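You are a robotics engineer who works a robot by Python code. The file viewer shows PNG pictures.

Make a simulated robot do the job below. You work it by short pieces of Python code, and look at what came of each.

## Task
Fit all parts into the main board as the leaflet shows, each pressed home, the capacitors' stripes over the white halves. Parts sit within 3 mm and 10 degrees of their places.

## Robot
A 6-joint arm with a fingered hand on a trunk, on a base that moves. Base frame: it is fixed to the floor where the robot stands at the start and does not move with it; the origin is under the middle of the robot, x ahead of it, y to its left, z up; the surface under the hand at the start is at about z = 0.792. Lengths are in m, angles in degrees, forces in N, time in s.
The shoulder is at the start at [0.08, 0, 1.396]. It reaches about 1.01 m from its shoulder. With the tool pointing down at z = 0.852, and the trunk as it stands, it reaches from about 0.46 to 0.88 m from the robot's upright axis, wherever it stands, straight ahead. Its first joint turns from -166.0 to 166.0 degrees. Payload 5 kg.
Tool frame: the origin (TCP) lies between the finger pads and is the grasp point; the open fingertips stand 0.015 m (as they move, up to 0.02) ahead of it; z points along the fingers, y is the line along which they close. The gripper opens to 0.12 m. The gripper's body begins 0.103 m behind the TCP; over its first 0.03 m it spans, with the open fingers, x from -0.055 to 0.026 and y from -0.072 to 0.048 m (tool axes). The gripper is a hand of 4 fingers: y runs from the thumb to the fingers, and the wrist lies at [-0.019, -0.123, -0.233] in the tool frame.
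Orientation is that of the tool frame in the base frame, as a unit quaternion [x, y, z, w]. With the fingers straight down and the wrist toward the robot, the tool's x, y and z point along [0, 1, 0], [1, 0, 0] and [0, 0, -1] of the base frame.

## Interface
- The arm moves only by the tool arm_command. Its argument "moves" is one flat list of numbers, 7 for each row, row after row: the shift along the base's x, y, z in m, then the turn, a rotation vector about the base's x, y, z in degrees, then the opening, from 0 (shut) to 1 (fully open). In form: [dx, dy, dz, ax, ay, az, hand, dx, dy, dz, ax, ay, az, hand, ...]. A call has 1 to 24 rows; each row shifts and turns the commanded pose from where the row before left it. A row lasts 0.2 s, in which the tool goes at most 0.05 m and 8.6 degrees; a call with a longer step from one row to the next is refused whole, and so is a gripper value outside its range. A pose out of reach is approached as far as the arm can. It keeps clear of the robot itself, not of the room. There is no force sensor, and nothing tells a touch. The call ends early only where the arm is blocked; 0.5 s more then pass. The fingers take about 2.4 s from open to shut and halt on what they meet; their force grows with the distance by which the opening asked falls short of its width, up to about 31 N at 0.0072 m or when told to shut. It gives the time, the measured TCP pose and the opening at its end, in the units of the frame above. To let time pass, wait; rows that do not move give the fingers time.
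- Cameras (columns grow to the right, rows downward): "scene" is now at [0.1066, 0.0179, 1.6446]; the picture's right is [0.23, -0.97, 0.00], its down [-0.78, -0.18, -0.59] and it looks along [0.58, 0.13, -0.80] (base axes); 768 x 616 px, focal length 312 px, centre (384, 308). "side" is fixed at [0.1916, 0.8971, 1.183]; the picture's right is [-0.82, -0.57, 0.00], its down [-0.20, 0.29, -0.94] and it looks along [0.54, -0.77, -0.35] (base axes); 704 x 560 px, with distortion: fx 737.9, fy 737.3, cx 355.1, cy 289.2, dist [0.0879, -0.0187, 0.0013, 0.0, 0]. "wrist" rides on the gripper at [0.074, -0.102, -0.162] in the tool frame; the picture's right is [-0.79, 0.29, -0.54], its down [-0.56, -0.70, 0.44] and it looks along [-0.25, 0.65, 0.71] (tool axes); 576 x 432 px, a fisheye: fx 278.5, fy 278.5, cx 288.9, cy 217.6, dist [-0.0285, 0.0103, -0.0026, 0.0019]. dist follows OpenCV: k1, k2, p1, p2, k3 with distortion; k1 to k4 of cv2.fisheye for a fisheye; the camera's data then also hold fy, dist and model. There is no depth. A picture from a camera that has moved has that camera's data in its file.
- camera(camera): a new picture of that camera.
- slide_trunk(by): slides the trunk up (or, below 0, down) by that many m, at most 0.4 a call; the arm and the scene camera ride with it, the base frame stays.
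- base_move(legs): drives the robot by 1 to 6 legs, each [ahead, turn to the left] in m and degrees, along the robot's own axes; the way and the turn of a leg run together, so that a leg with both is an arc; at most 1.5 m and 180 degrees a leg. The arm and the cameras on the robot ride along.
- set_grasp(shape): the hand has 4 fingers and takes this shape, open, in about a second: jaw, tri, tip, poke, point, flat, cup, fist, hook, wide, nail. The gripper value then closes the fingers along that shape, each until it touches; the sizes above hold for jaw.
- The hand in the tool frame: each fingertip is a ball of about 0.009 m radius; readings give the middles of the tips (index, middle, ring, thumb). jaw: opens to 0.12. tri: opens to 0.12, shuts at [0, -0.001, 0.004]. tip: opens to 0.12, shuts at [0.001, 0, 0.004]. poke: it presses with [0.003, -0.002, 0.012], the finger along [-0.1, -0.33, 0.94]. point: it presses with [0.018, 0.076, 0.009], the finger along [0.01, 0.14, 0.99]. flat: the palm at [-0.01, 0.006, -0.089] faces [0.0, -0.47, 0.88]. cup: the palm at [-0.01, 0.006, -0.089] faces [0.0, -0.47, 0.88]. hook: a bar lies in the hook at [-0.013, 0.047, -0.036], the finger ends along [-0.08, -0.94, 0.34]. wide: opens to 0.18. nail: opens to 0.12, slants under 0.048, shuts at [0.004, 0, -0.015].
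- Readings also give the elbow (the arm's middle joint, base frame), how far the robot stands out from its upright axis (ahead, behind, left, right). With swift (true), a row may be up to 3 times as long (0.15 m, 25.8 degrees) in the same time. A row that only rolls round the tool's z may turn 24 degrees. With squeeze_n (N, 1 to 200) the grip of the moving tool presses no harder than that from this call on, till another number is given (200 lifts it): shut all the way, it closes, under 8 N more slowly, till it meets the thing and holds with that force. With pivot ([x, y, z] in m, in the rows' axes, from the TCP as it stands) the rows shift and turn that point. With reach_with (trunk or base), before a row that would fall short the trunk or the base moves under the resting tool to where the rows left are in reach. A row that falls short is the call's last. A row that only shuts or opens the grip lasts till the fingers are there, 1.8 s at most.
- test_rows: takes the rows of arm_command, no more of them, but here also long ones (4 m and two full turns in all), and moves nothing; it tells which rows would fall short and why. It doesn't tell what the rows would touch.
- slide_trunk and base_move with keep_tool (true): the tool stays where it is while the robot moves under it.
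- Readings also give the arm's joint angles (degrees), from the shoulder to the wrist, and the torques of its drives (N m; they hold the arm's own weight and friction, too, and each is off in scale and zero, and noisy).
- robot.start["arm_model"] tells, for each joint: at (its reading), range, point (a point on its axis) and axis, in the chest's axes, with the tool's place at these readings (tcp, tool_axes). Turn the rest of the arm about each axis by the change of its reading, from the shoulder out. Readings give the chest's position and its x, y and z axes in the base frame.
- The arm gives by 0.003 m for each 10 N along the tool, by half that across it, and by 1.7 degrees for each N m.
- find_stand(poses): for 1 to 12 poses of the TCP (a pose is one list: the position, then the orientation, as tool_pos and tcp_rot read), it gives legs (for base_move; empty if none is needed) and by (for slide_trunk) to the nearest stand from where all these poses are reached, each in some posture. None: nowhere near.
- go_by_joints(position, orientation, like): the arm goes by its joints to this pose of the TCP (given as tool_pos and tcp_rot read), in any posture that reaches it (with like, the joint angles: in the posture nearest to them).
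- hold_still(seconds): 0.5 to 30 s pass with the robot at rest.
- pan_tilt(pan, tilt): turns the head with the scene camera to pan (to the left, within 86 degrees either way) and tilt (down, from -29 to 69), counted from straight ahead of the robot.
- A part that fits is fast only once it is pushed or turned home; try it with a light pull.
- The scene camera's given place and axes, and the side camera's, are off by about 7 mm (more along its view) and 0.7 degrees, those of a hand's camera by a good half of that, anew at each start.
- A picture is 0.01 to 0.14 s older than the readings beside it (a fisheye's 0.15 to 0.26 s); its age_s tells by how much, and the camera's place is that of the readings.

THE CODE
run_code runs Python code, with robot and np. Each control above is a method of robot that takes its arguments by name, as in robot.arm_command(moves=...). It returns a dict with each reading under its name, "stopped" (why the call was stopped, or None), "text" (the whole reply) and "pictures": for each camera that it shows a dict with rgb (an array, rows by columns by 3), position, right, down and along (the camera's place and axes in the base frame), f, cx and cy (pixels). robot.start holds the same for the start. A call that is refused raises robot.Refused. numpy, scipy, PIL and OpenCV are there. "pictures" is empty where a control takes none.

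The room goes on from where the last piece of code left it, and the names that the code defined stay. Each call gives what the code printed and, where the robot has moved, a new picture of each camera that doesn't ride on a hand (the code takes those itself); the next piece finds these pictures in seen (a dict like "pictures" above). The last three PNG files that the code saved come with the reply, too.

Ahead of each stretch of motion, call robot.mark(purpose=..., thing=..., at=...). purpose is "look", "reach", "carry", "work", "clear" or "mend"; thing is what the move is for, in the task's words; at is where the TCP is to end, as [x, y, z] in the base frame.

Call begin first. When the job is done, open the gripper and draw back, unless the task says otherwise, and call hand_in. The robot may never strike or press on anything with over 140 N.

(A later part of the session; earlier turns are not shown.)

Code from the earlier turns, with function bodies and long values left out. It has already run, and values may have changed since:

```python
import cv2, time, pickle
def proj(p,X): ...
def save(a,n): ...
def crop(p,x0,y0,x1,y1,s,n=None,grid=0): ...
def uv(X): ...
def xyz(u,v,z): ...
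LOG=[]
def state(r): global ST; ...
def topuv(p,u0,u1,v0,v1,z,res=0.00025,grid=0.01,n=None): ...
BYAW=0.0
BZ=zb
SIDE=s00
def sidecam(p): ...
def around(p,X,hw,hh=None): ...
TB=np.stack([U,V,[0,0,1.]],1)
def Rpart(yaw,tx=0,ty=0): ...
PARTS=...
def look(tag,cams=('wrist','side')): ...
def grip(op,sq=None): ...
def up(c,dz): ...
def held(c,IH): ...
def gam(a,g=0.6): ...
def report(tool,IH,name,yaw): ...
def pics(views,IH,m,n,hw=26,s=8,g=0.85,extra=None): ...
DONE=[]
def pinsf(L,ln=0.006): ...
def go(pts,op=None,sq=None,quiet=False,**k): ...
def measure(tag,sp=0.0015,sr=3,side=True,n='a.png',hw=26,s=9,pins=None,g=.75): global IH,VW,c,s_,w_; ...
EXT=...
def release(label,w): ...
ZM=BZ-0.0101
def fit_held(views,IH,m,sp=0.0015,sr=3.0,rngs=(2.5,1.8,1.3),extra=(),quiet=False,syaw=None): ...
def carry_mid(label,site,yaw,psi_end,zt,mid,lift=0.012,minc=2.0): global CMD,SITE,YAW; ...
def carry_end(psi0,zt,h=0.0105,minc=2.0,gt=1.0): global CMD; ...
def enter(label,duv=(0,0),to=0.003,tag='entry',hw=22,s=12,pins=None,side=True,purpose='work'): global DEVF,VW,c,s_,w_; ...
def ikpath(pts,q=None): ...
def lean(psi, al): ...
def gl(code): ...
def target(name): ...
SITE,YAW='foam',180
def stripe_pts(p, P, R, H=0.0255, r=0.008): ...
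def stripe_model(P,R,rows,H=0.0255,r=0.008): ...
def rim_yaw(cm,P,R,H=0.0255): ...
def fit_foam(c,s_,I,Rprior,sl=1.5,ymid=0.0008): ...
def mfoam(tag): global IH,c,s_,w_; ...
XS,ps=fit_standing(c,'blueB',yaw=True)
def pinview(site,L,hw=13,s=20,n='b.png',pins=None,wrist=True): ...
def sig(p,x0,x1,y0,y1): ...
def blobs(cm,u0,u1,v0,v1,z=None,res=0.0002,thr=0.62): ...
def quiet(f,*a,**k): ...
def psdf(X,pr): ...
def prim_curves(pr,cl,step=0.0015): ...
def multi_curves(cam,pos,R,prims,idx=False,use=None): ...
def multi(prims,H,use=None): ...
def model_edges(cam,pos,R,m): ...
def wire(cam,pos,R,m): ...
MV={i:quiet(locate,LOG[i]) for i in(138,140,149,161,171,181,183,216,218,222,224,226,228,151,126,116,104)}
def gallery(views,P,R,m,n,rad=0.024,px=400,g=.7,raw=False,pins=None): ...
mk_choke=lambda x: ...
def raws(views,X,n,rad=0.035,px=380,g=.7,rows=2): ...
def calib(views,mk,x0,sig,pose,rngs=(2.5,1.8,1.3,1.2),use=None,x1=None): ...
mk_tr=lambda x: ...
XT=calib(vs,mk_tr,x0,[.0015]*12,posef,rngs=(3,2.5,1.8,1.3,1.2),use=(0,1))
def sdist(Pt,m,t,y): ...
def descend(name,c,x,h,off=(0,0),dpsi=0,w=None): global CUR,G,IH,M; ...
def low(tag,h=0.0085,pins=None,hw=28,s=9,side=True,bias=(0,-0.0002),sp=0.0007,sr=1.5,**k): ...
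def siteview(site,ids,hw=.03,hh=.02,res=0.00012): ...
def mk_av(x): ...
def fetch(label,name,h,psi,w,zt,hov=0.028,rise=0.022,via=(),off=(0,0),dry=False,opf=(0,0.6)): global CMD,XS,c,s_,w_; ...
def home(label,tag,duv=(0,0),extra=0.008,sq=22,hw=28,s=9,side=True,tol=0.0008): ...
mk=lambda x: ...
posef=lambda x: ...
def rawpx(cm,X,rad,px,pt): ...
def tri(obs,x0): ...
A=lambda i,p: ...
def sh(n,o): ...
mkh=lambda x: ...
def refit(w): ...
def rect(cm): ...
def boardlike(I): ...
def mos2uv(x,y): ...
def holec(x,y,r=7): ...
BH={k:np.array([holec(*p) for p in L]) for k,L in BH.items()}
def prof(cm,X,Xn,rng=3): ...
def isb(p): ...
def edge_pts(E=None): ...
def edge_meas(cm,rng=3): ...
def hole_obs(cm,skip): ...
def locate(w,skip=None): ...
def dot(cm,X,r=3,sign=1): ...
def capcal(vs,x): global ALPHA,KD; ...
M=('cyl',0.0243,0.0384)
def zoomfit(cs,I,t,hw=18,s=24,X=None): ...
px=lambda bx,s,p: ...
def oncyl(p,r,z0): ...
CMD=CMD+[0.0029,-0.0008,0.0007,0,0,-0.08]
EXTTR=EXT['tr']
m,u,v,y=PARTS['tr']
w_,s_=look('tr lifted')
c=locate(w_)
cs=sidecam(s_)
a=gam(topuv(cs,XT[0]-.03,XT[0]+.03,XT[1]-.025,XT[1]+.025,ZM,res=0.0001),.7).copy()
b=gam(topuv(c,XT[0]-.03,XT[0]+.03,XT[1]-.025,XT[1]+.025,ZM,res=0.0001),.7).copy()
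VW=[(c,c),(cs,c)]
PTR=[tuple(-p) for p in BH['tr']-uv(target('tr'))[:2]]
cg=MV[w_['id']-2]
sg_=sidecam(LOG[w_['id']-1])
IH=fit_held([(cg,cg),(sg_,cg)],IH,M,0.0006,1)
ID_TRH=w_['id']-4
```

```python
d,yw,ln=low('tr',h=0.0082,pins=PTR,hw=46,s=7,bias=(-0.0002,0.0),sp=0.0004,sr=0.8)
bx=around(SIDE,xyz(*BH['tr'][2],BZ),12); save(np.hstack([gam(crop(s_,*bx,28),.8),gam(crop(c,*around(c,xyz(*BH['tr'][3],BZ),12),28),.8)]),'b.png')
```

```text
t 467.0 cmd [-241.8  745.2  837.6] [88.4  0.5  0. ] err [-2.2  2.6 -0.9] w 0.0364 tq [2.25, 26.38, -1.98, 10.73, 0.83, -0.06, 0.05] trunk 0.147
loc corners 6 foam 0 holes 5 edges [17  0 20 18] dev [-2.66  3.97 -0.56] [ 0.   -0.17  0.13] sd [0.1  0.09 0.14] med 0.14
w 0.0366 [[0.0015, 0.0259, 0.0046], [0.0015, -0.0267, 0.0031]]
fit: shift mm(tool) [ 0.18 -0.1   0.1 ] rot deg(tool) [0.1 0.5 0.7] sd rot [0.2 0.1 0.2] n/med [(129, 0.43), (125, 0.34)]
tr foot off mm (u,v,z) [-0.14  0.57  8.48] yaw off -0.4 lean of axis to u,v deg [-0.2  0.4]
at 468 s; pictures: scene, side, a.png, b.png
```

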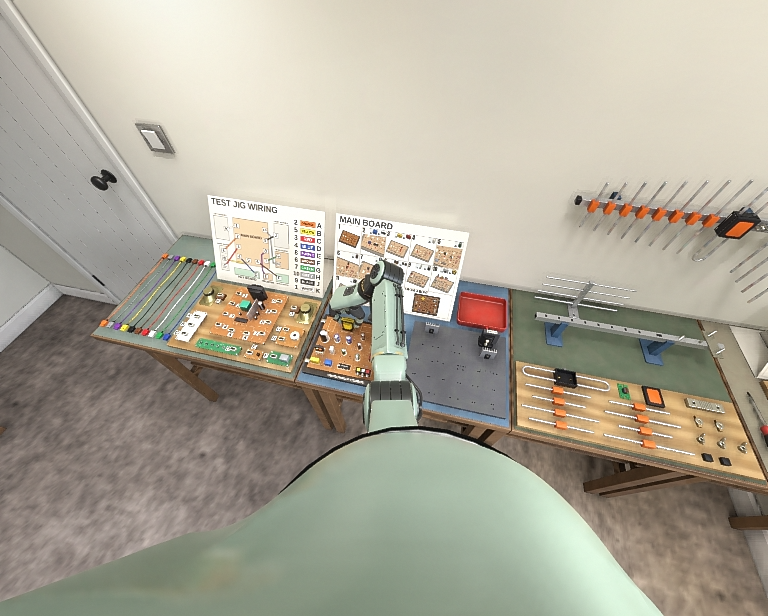

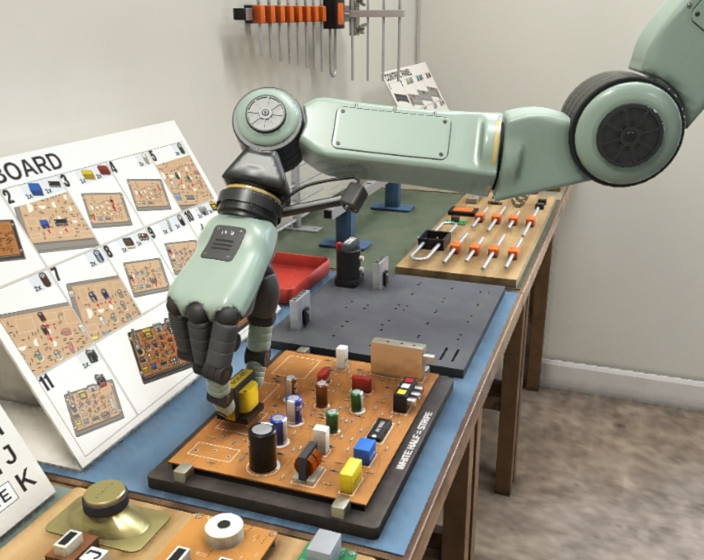

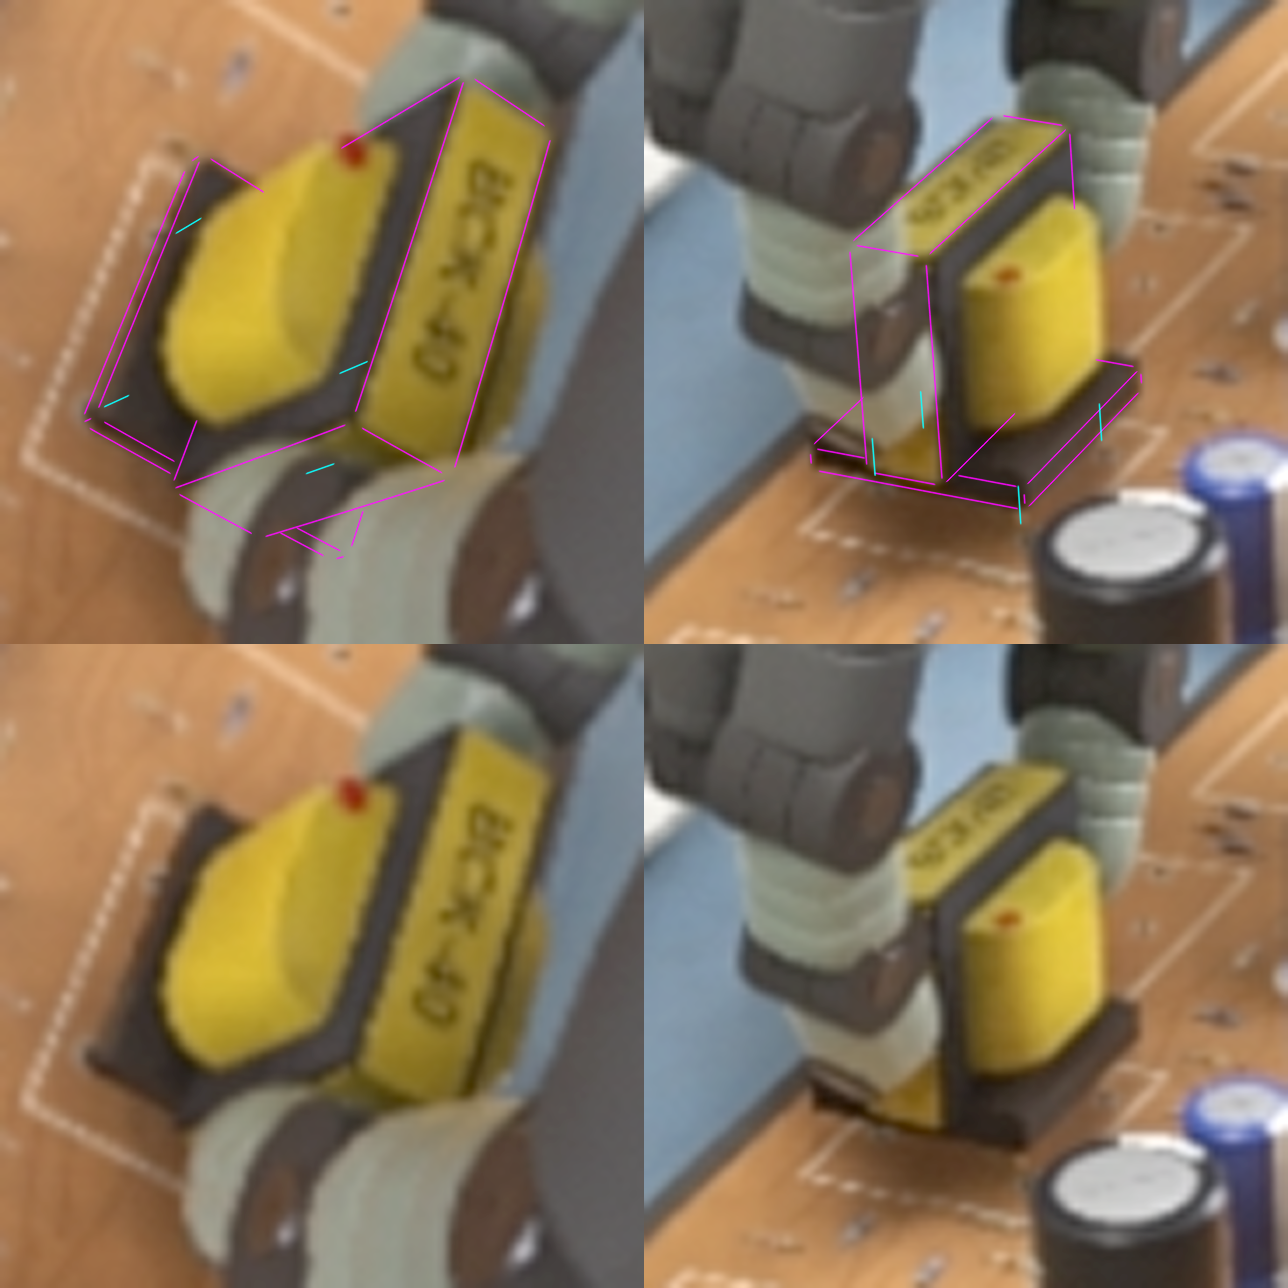

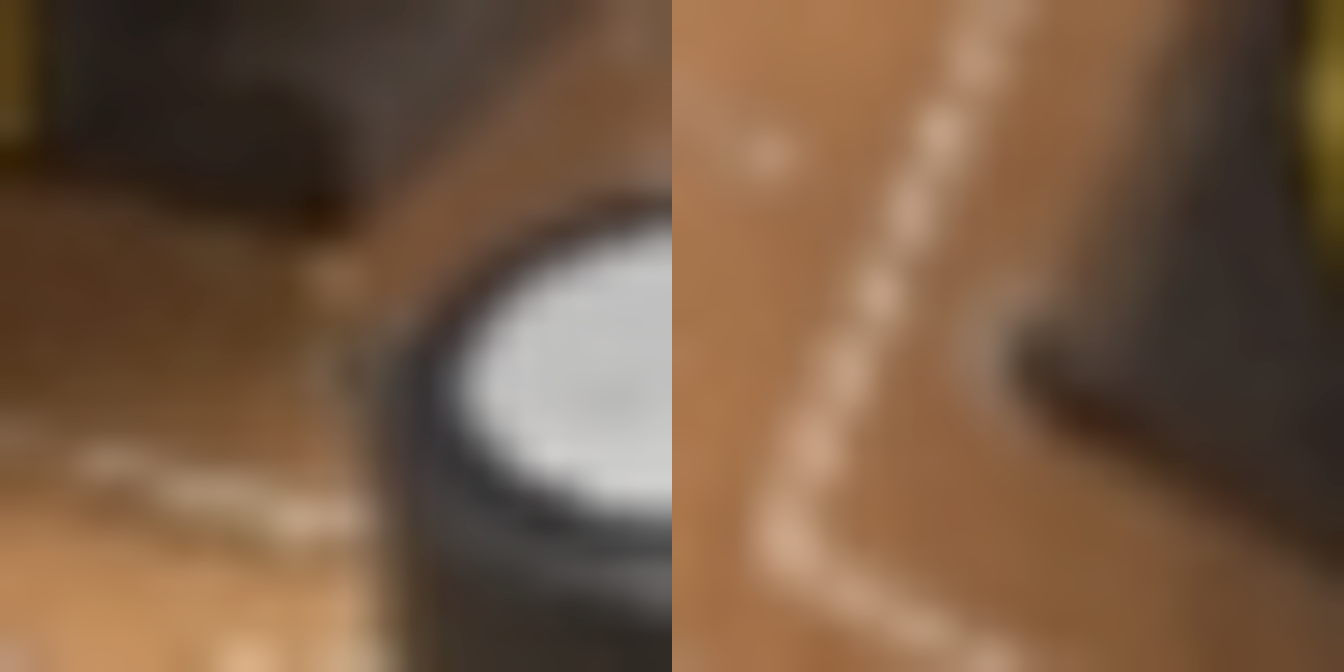

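```python
d,load=enter('transformer',duv=(0.0001,-0.0009),to=0.0022,pins=PTR,hw=46,s=7)
```

```text
t 468.4 cmd [-241.7  744.3  831.3] [88.4  0.5  0. ] err [-2.6  3.   2.1] w 0.0363 tq [1.95, 23.56, -2.05, 8.65, 0.32, -0.04, -0.03] trunk 0.147
loc corners 7 foam 0 holes 5 edges [ 3  0 18 18] dev [-2.84  4.44  1.91] [ 0.04 -0.13  0.14] sd [0.1  0.08 0.14] med 0.13
fit: shift mm(tool) [ 0.15 -0.14 -0.72] rot deg(tool) [-0.6  0.6 -0.5] sd rot [0.3 0.1 0.2] n/med [(118, 0.28), (124, 0.25)]
tr foot off mm (u,v,z) [-0.38 -0.29  5.39] yaw off 0.1 lean of axis to u,v deg [0.4 1. ]
load ~ 8.2 [[0.0015, 0.0259, 0.0046], [0.0016, -0.0269, 0.0025]]
at 469 s; pictures: scene, side, a.png
```

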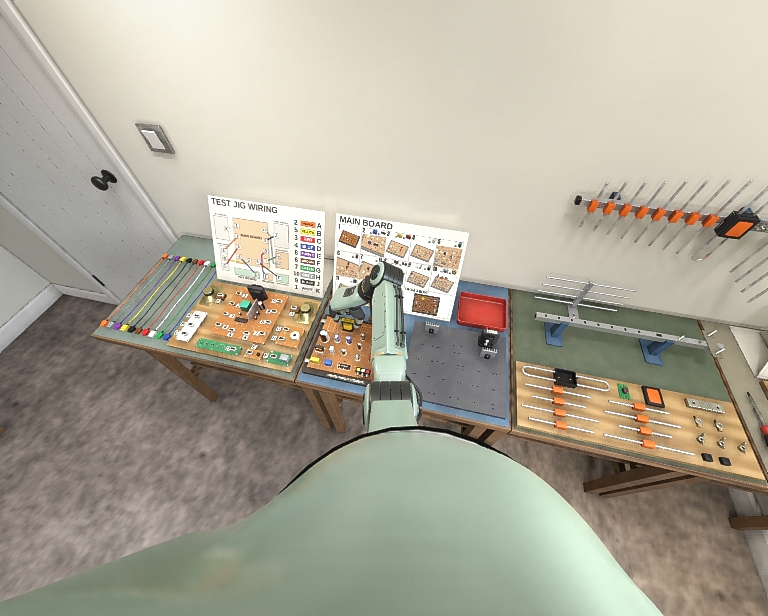

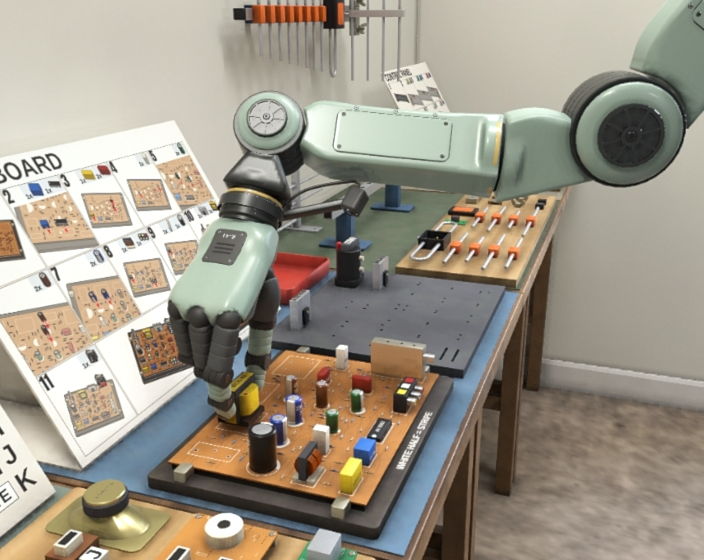

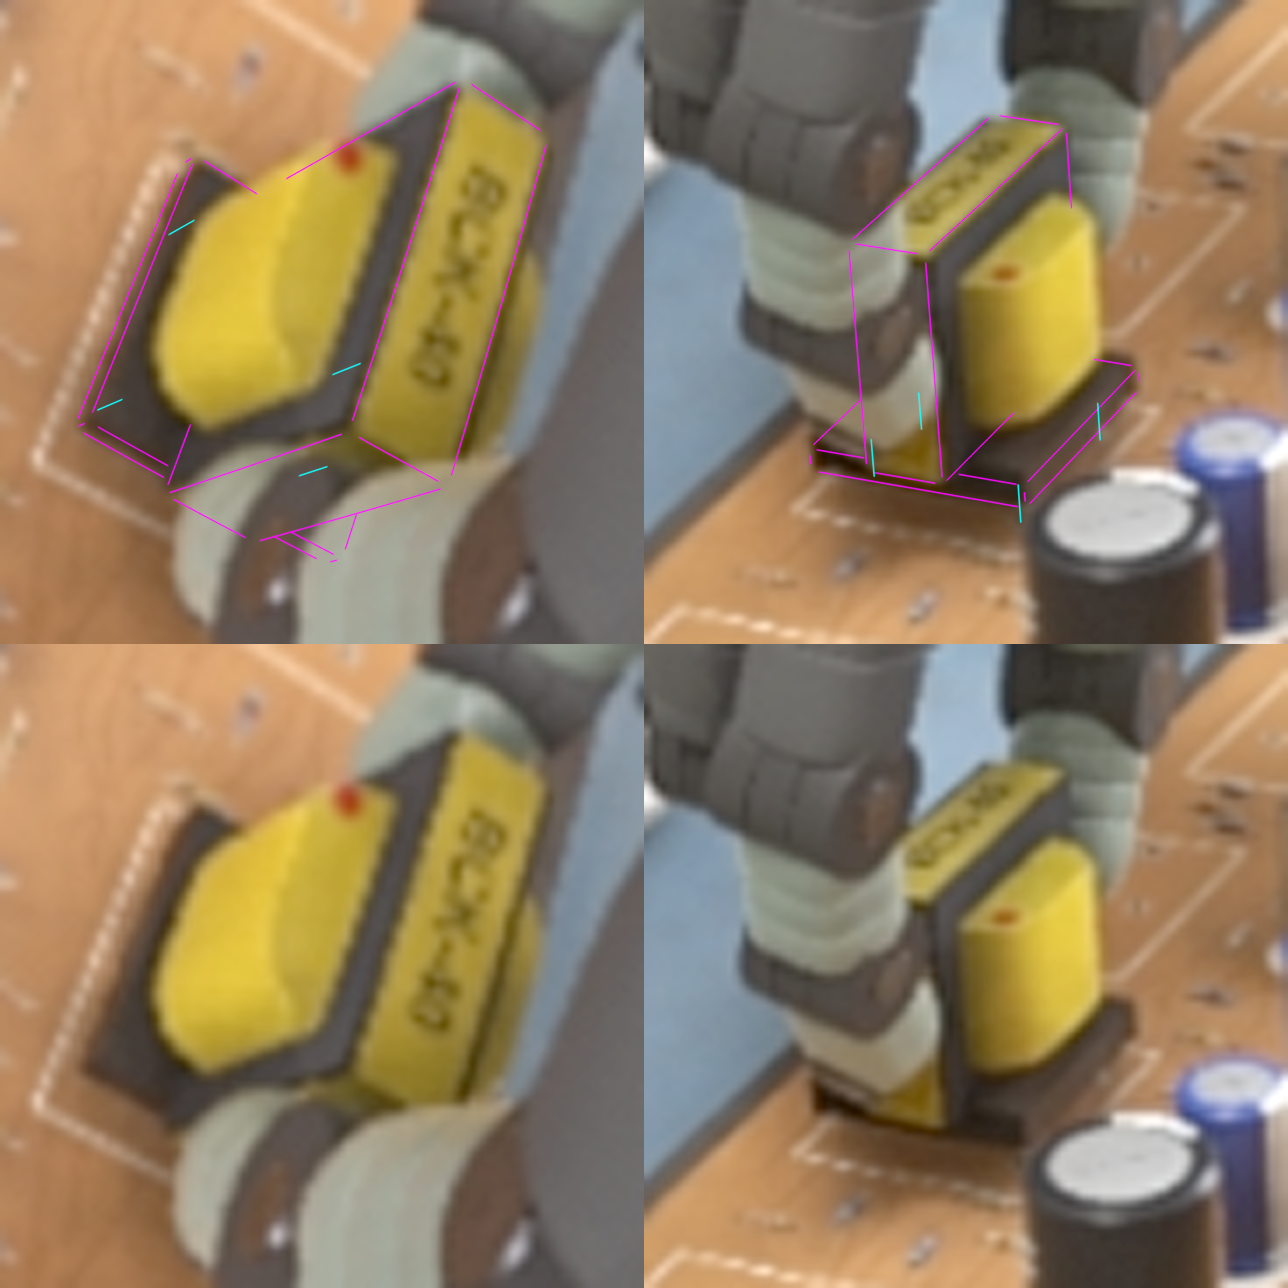

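```python
home('transformer','tr',duv=(0.0003,-0.0016),extra=0.0085,sq=24,hw=46,s=7)
```

```text
t 469.9 cmd [-241.4  742.7  820.6] [88.4  0.5  0. ] err [-2.2  4.7  6.8] w 0.035 tq [1.62, 15.44, -1.88, 5.34, -0.53, -1.06, -0.06] trunk 0.147
loc corners 4 foam 0 holes 4 edges [ 4  0 18 22] dev [-2.71  5.82  6.92] [ 0.04 -0.01 -0.07] sd [0.1  0.08 0.14] med 0.15
w 0.035 load N ~ 24.9 tool over board 24.9 foot if unmoved [ 0.1 -0.1 -1. ]
tr seat mm [-0.33 -0.14  0.5 ] [98, 135]
[[0.0023, 0.0255, 0.0034], [0.0018, -0.0262, 0.0029]]
fit: shift mm(tool) [ 0.02  0.06 -0.01] rot deg(tool) [ 0.   0.2 -0.1] sd rot [0.2 0.1 0.2] n/med [(102, 0.28), (137, 0.29)]
tr foot off mm (u,v,z) [-0.37 -0.26  0.52] yaw off 0.1 lean of axis to u,v deg [-0.   0.2]
t 472.1 cmd [-241.4  742.7  831.5] [88.4  0.5  0. ] err [-2.6  3.8 -2.3] w 0.0349 tq [1.83, 25.1, -1.87, 10.19, 1.28, -1.08, 0.2] trunk 0.147
loc corners 4 foam 0 holes 5 edges [ 2  0 20 21] dev [-2.86  4.16 -1.65] [-0.03 -0.12  0.05] sd [0.1  0.09 0.15] med 0.2
w 0.0335 load N ~ -3.6 tool over board 27.2 foot if unmoved [ 0.  -1.8  1.3]
tr seat mm [-0.33 -0.86  0.72] [141, 127]
at 473 s; pictures: scene, side, b.png, c.png
```

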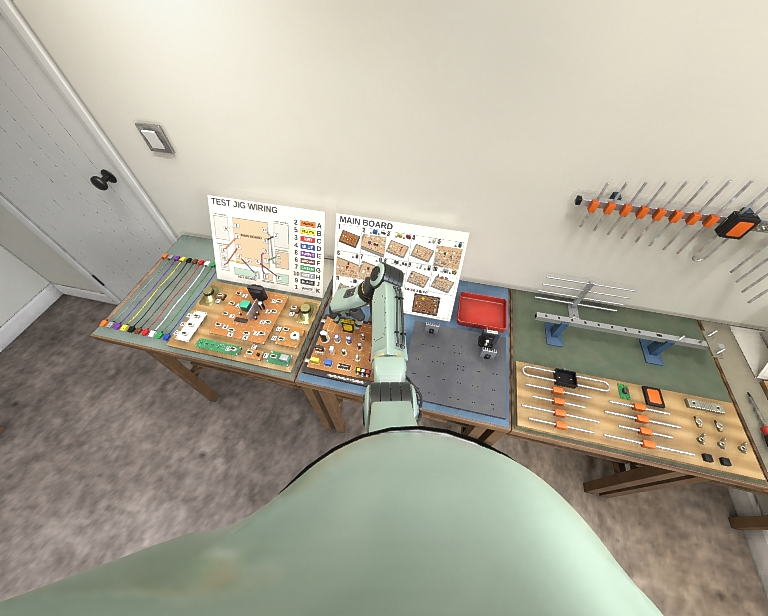

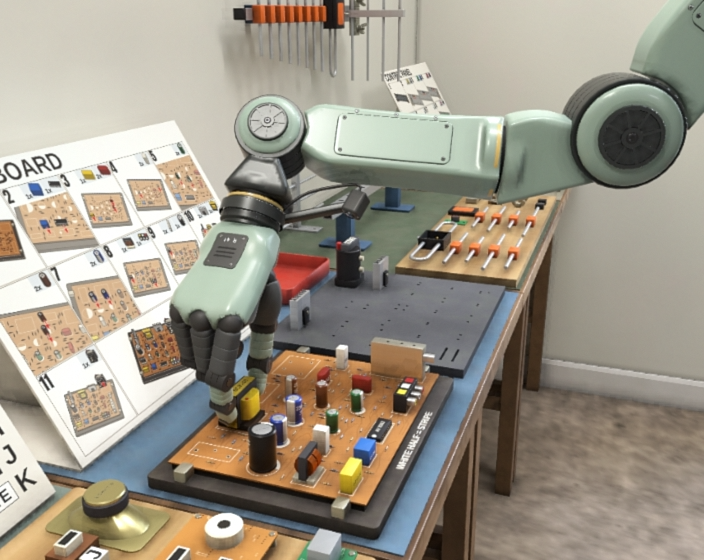

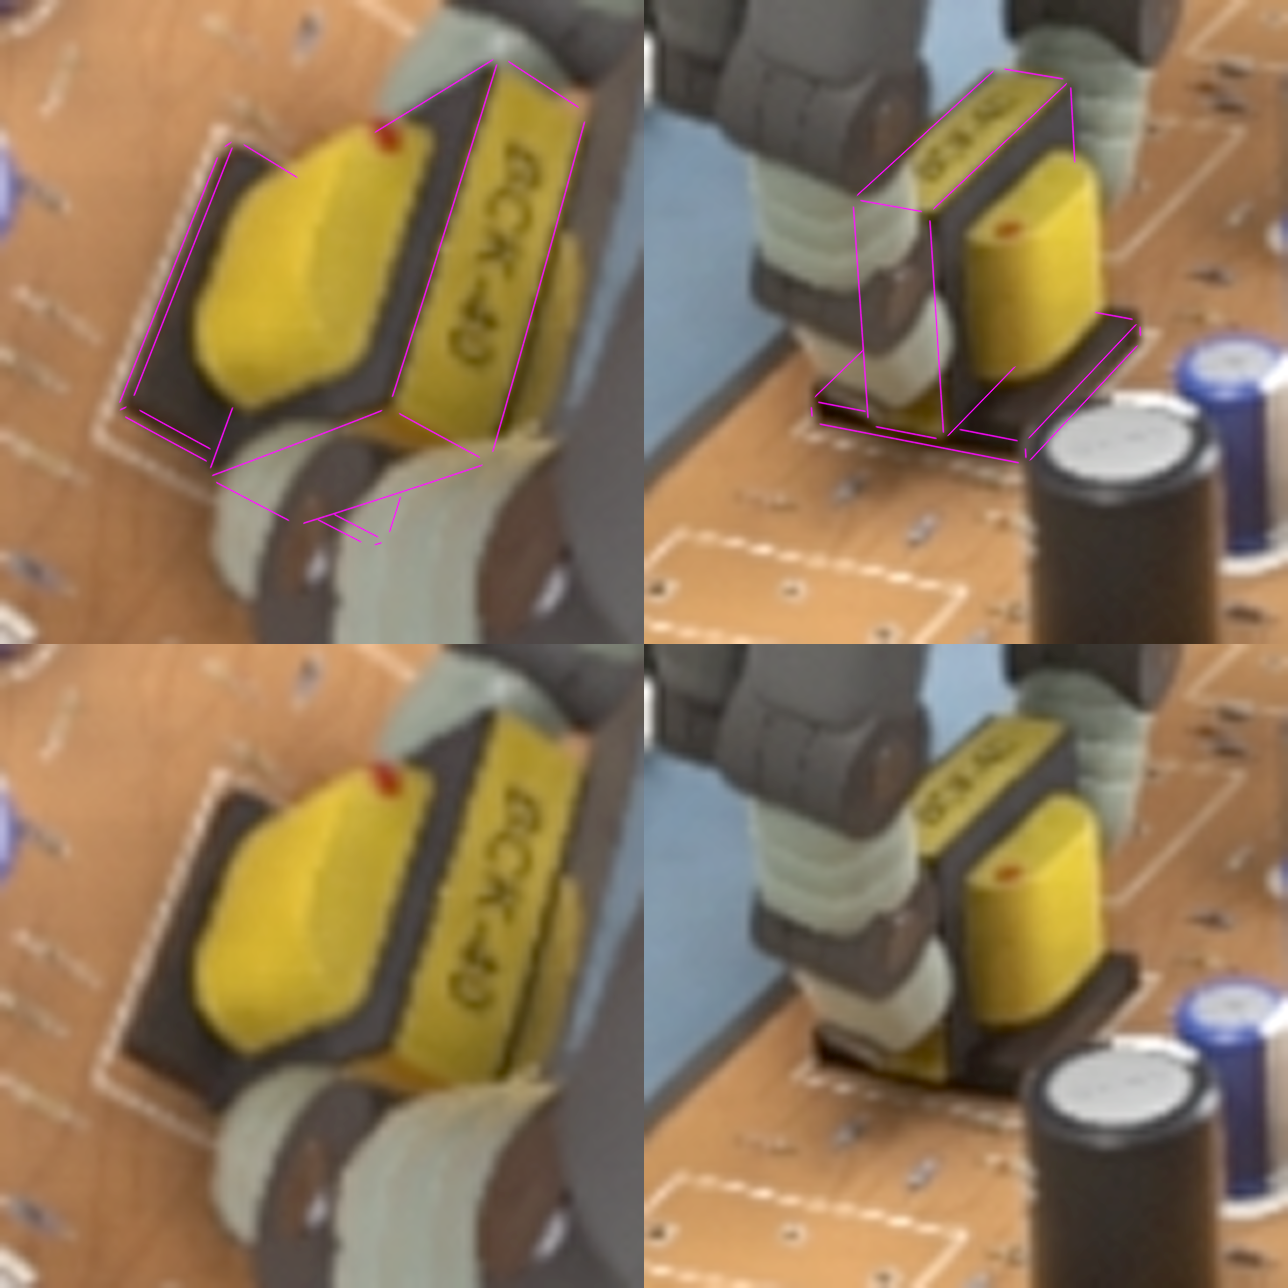

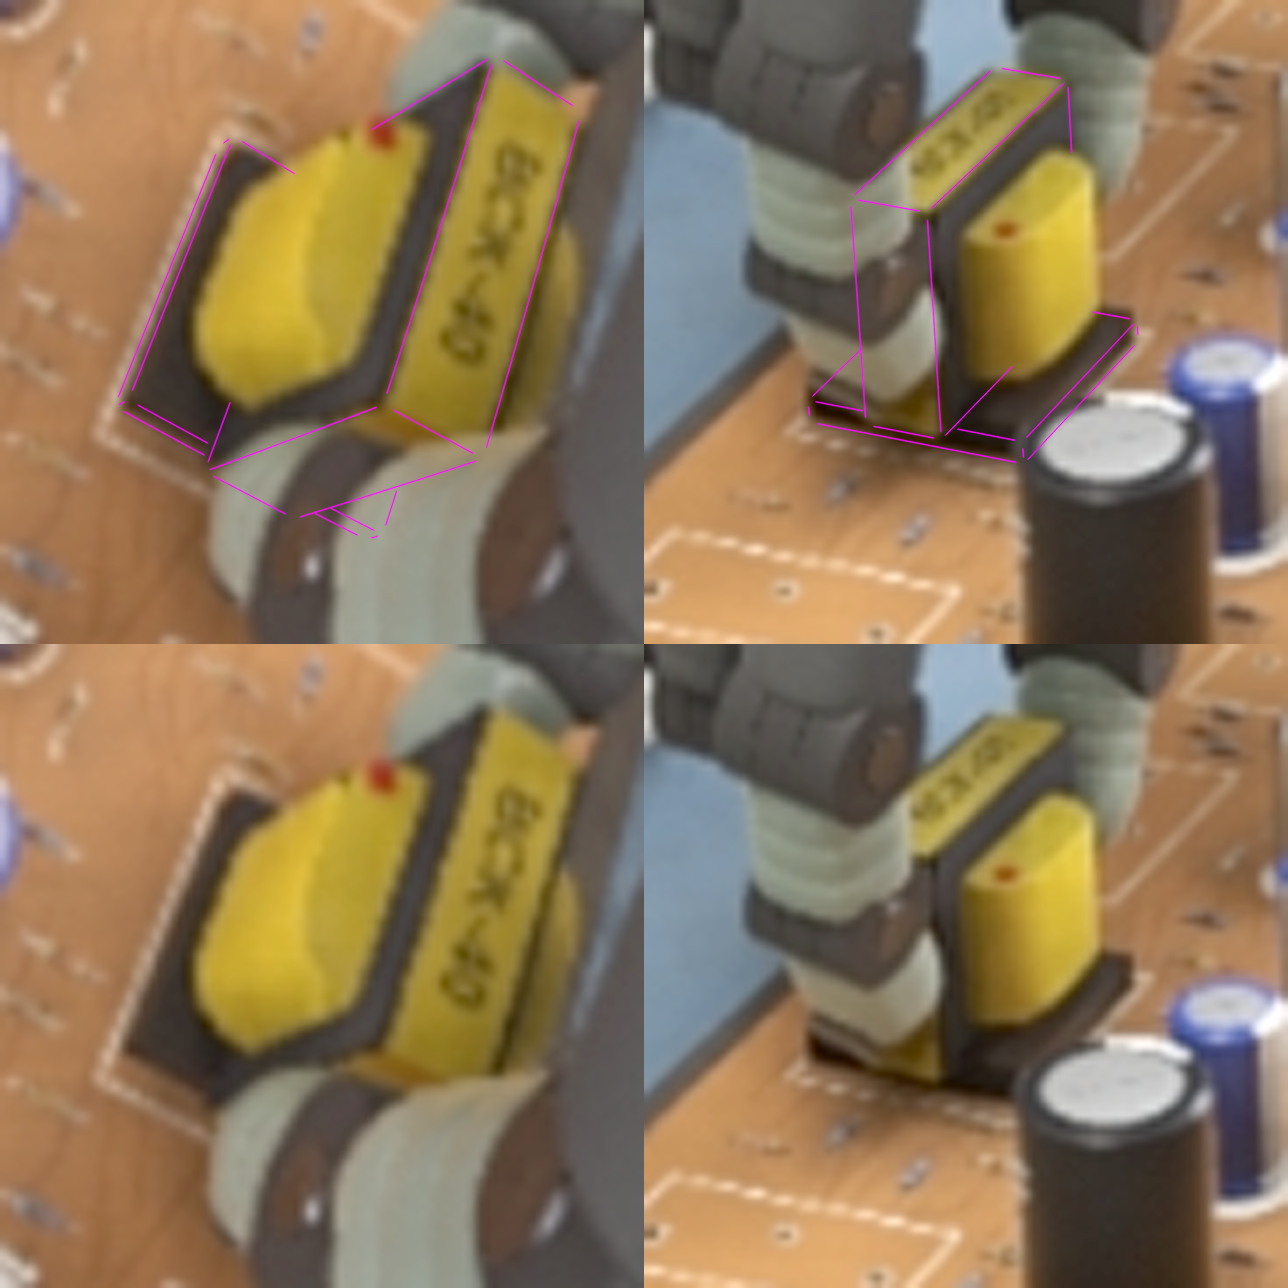

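```python
def reddot(cm,X,r=5):
    q=proj(cm,X); xi,yi=np.round(q).astype(int); p=cm['rgb'][yi-r:yi+r+1,xi-r:xi+r+1].astype(float); yy,xx=np.mgrid[-r:r+1,-r:r+1]
    sc=(p[...,0]-p[...,1])/(p[...,0]+10); w=np.clip(sc-max(np.median(sc),.12)-.35*(sc.max()-np.median(sc)),0,None)
    return np.array([xi+(w*xx).sum()/w.sum(),yi+(w*yy).sum()/w.sum()]),sc.max()
X0=np.array([.1104+.009,.7538+.0105,ZM+.0325])
ids_=[280,282,ID_TRH]
obs=[(MV[i],reddot(MV[i],xyz(*X0))[0]) for i in ids_]; x,e=tri(obs,X0); print(ids_,((x-[.1104,.7538,ZM])*1e3).round(2),e)
RDm=x-[.1104,.7538,ZM]
n=len(LOG)
for iw in range(n-10,n,2):
    cw=quiet(locate,LOG[iw]); cs=sidecam(LOG[iw+1]); z={0:.012,2:.0085,4:.0054}.get(iw-n+10,0.0003)
    X1=uv(target('tr')+Rpart(180+BYAW)@RDm); X0=X1+[0,0,z]
    x,e=tri([(cw,reddot(cw,xyz(*X0))[0]),(cs,reddot(cs,xyz(*X0),4)[0])],X0); print(LOG[iw]['tag'],((x-X1)*1e3).round(2),round(e,2))
# base edge against the outline, side view, enlarged
bx=around(SIDE,target('tr')+xyz(-.0175,0,0),22,14); save(np.vstack([gam(crop(LOG[i],*bx,24),.7) for i in(n-3,n-1)]),'a.png')
```

```text
[280, 282, 304] [10.1  11.69 32.08] 1.133828936450584
tr over site [-1.07  0.31 11.39] 0.03
tr low [-0.1   0.72  8.  ] 0.17
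entry [0.05 0.16 5.11] 0.07
tr pressed [-0.06 -0.27  0.  ] 0.05
tr pulled [-0.23 -1.    0.15] 0.01
at 473 s; pictures: a.png
```

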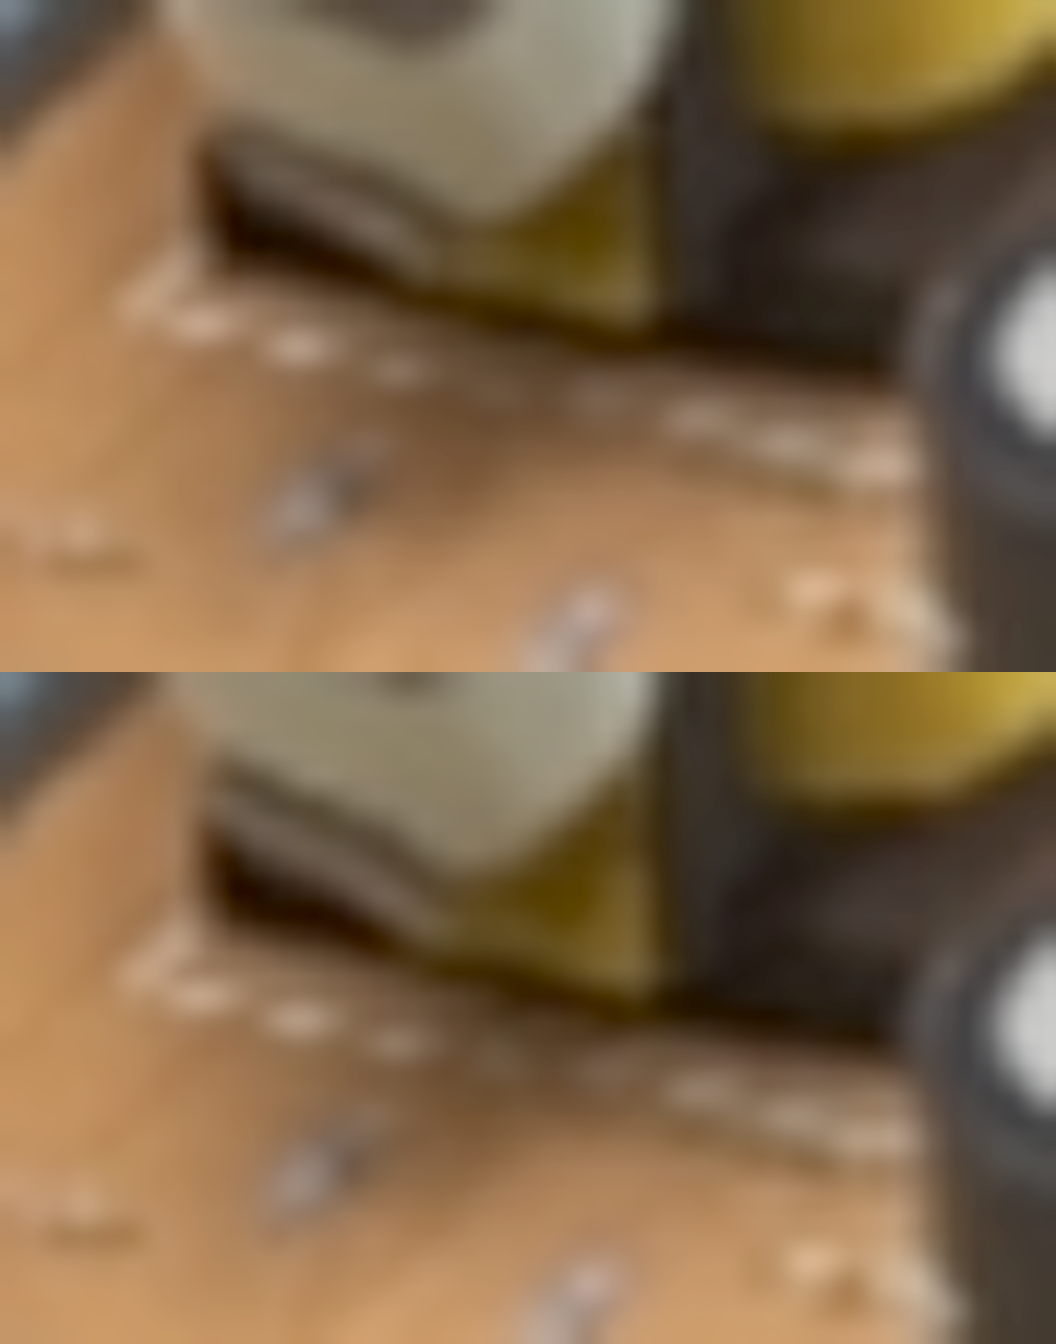

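```python
EXT['tr']=EXTTR
def pull(sq=5,dz=0.0028,back=None):
    load=uv(c['tp'])[2]-CMD[2]-DEVF[2]; b=np.zeros(6)
    b[:2]=(uv(c['tp'])[:2]-CMD[:2]-DEVF[:2])*0.8 if back is None else back
    go([up(CMD+b,load+0.0006)],vmax=0.004,ease=False,quiet=True); go([up(CMD,dz)],vmax=0.002,sq=sq,ease=False)
release('transformer',0.051)
w_,s_=look('tr released'); c=locate(w_); cs=sidecam(s_)
X1=uv(target('tr')+Rpart(180+BYAW)@RDm); x,e=tri([(c,reddot(c,xyz(*X1))[0]),(cs,reddot(cs,xyz(*X1),4)[0])],X1); print('dot',((x-X1)*1e3).round(2),round(e,2))
VW=[(c,c),(cs,c)]; I=(c['tR'].T@(target(SITE)+xyz(-.0003,-.0004,.0005)-c['tp']),c['tR'].T@Rpart(YAW+BYAW)); I=fit_held(VW,I,M,0.001,2); report(c,I,SITE,YAW)
bx=around(SIDE,target('tr')+xyz(-.0175,0,0),22,14); save(np.vstack([gam(crop(LOG[i],*bx,24),.7) for i in(n-3,len(LOG)-1)]),'a.png')
```

```text
loc corners 0 foam 0 holes 2 edges [18  0 20 22] dev [-2.14  3.1  -0.29] [-0.03 -0.13  0.06] sd [0.14 0.22 0.19] med 0.56
dot [-0.06 -0.95 -0.01] 0.06
fit: shift mm(tool) [ 0.29 -0.05 -0.19] rot deg(tool) [ 0.  -0.8 -0.2] sd rot [0.2 0.1 0.1] n/med [(171, 0.26), (145, 0.22)]
tr foot off mm (u,v,z) [-0.23 -0.32  0.69] yaw off 0.2 lean of axis to u,v deg [-0.  -0.8]
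at 475 s; pictures: scene, side, a.png
```

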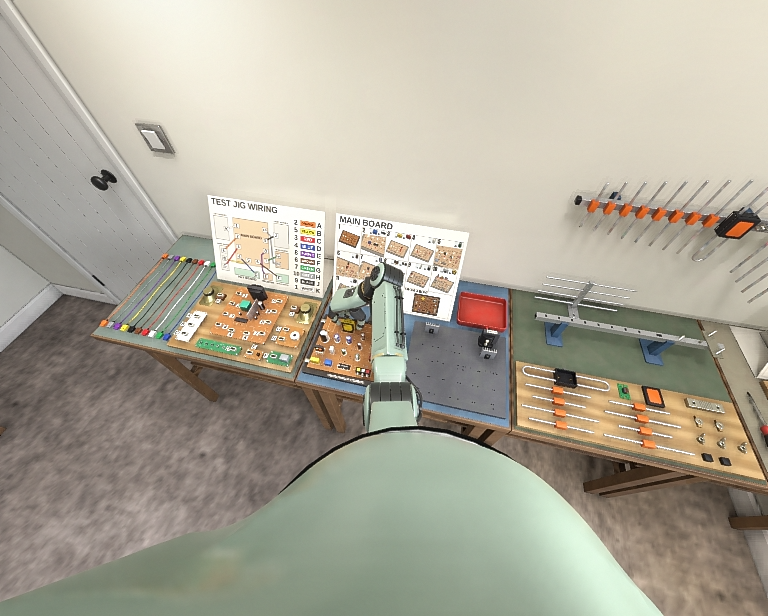

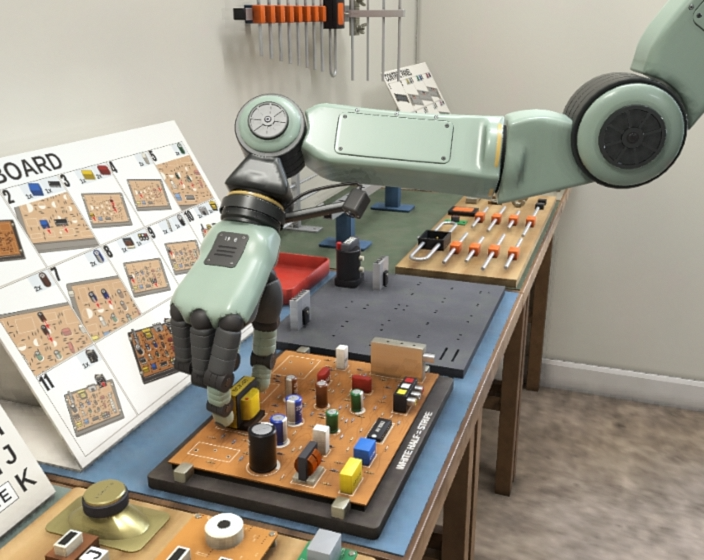

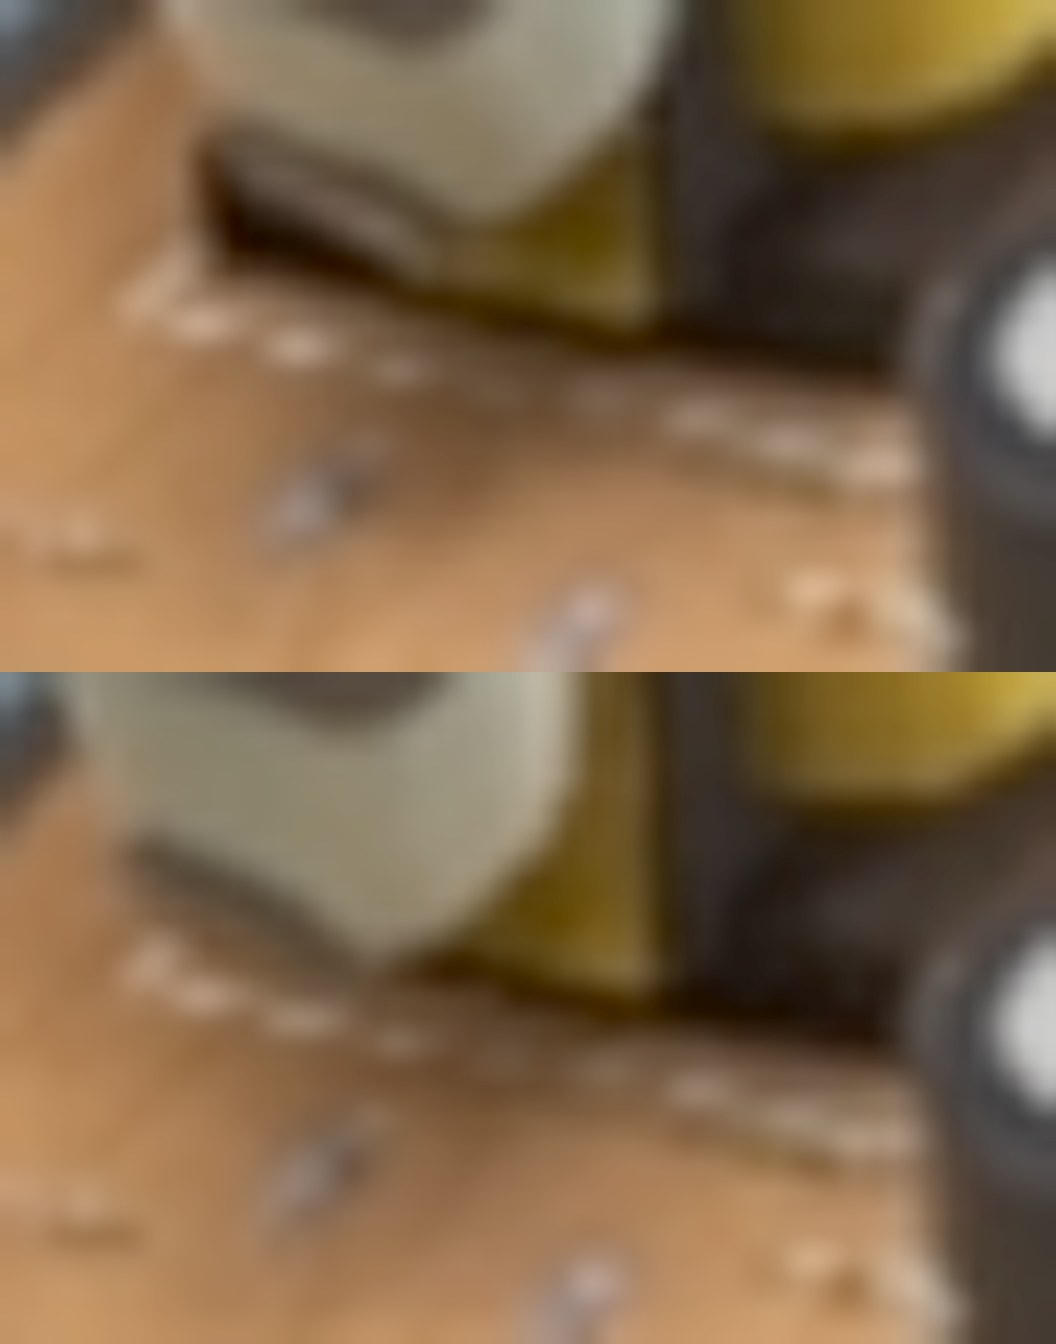

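```python
robot.mark(purpose='mend',thing='transformer',at=xyz(*up(CMD,-0.001)[:3]).tolist())
DEVF=uv(c['tp'])-CMD[:3]
go([CMD+[0,0.0009,0,0,0,0]],op=0,sq=22,quiet=True); grip(0)
go([CMD+[0,-0.0009,-0.0092,0,0,0]],vmax=0.003)
w_,s_=look('tr pressed2'); c=locate(w_,skip=[k for k in DONE if k!='tr']); cs=sidecam(s_)
def trdot():
    x,e=tri([(c,reddot(c,xyz(*X1))[0]),(cs,reddot(cs,xyz(*X1),4)[0])],X1); print('dot',((x-X1)*1e3).round(2),round(e,2),'load',round((uv(c['tp'])[2]-CMD[2]-DEVF[2])/0.0003,1))
    I=(c['tR'].T@(target(SITE)+xyz(-.0003,-.0003,.0005)-c['tp']),c['tR'].T@Rpart(YAW+BYAW)); I=fit_held([(c,c),(cs,c)],I,M,0.001,2); report(c,I,SITE,YAW)
trdot()
```

```text
t 476.5 cmd [-241.4  743.6  831.5] [88.4  0.5  0. ] err [-3.8  3.9 -2. ] w 0.0316 tq [3.39, 24.99, -2.16, 10.04, 0.29, -0.46, 0.04] trunk 0.147
t 477.6 cmd [-241.4  742.7  822.3] [88.4  0.5  0. ] err [-3.7  5.4  6. ] w 0.0318 tq [3.69, 16.42, -1.87, 5.4, -1.29, -1.06, -0.11] trunk 0.147
loc corners 0 foam 0 holes 1 edges [15  0 18 22] dev [-3.02  4.74  7.08] [0.08 0.01 0.08] sd [0.15 0.27 0.22] med 0.22
dot [ 0.23 -0.04 -0.21] 0.05 load 24.6
fit: shift mm(tool) [-0.34 -0.4   0.27] rot deg(tool) [ 0.2  0.3 -0. ] sd rot [0.3 0.1 0.2] n/med [(112, 0.25), (129, 0.24)]
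tr foot off mm (u,v,z) [ 0.2  -0.11  0.24] yaw off 0.0 lean of axis to u,v deg [-0.2  0.3]
at 478 s; pictures: scene, side
```

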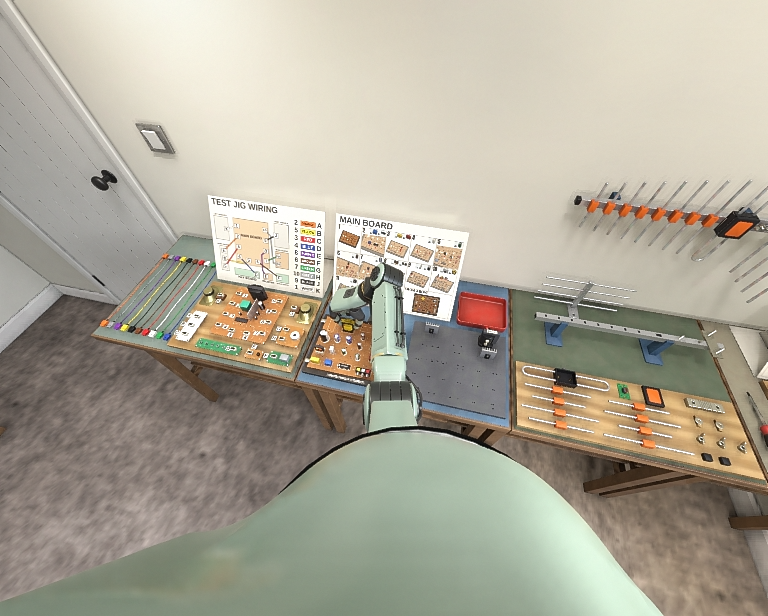

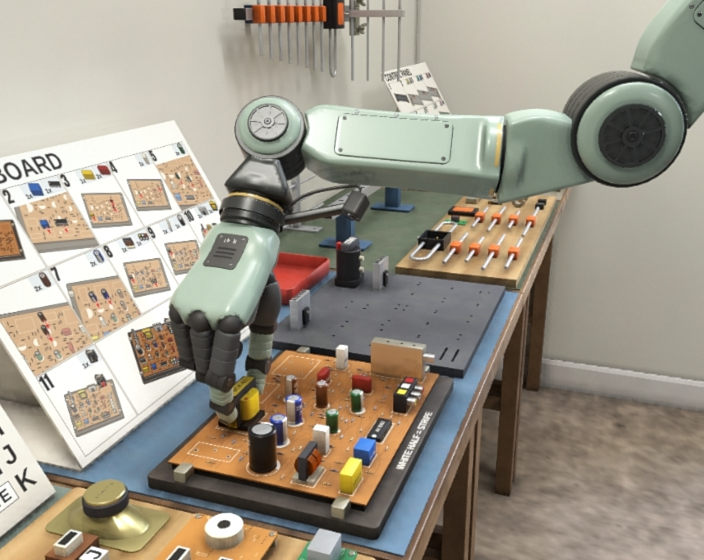

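```python
Xf=xyz(.196,.80,ZM+.033)
for i in MV: print(i,(uv(MV[i]['position'])).round(3), proj(MV[i],Xf).round(0))
raws([MV[i] for i in (138,140,280,282,181,149,304,308)],Xf,'a.png',rad=.05,px=470)
save(gam(crop(s_,*around(SIDE,Xf,36),12),.6),'b.png')
```

```text
138 [0.105 0.628 1.002] [195. 126.]
140 [0.106 0.627 0.975] [204. 105.]
149 [-0.04   0.628  1.006] [308. 140.]
161 [0.171 0.575 1.006] [354. 255.]
171 [-0.027  0.574  1.005] [429. 376.]
181 [0.004 0.645 1.006] [263. 131.]
183 [0.005 0.641 0.978] [274. 111.]
216 [0.051 0.521 0.969] [382. 170.]
218 [-0.063  0.529  0.822] [340. 192.]
222 [0.155 0.551 1.004] [404. 188.]
224 [0.149 0.559 1.006] [397. 170.]
226 [0.149 0.559 1.001] [398. 166.]
228 [0.003 0.643 0.977] [276. 111.]
151 [-0.103  0.547  1.023] [444. 379.]
126 [-0.084  0.628  1.003] [332. 141.]
116 [0.092 0.502 1.005] [335. 152.]
104 [-0.089  0.552  1.004] [422. 247.]
240 [0.044 0.605 1.003] [357. 230.]
254 [0.149 0.619 1.   ] [335. 482.]
266 [-0.054  0.659  1.013] [402. 310.]
268 [-0.055  0.657  0.985] [422. 301.]
280 [0.108 0.705 1.012] [179. 191.]
282 [0.108 0.702 0.981] [188. 164.]
284 [0.108 0.702 0.981] [188. 164.]
304 [0.017 0.832 1.011] [261. 188.]
306 [0.016 0.831 0.979] [278. 167.]
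308 [-0.02   0.806  1.028] [282. 192.]
at 478 s; pictures: a.png, b.png
```

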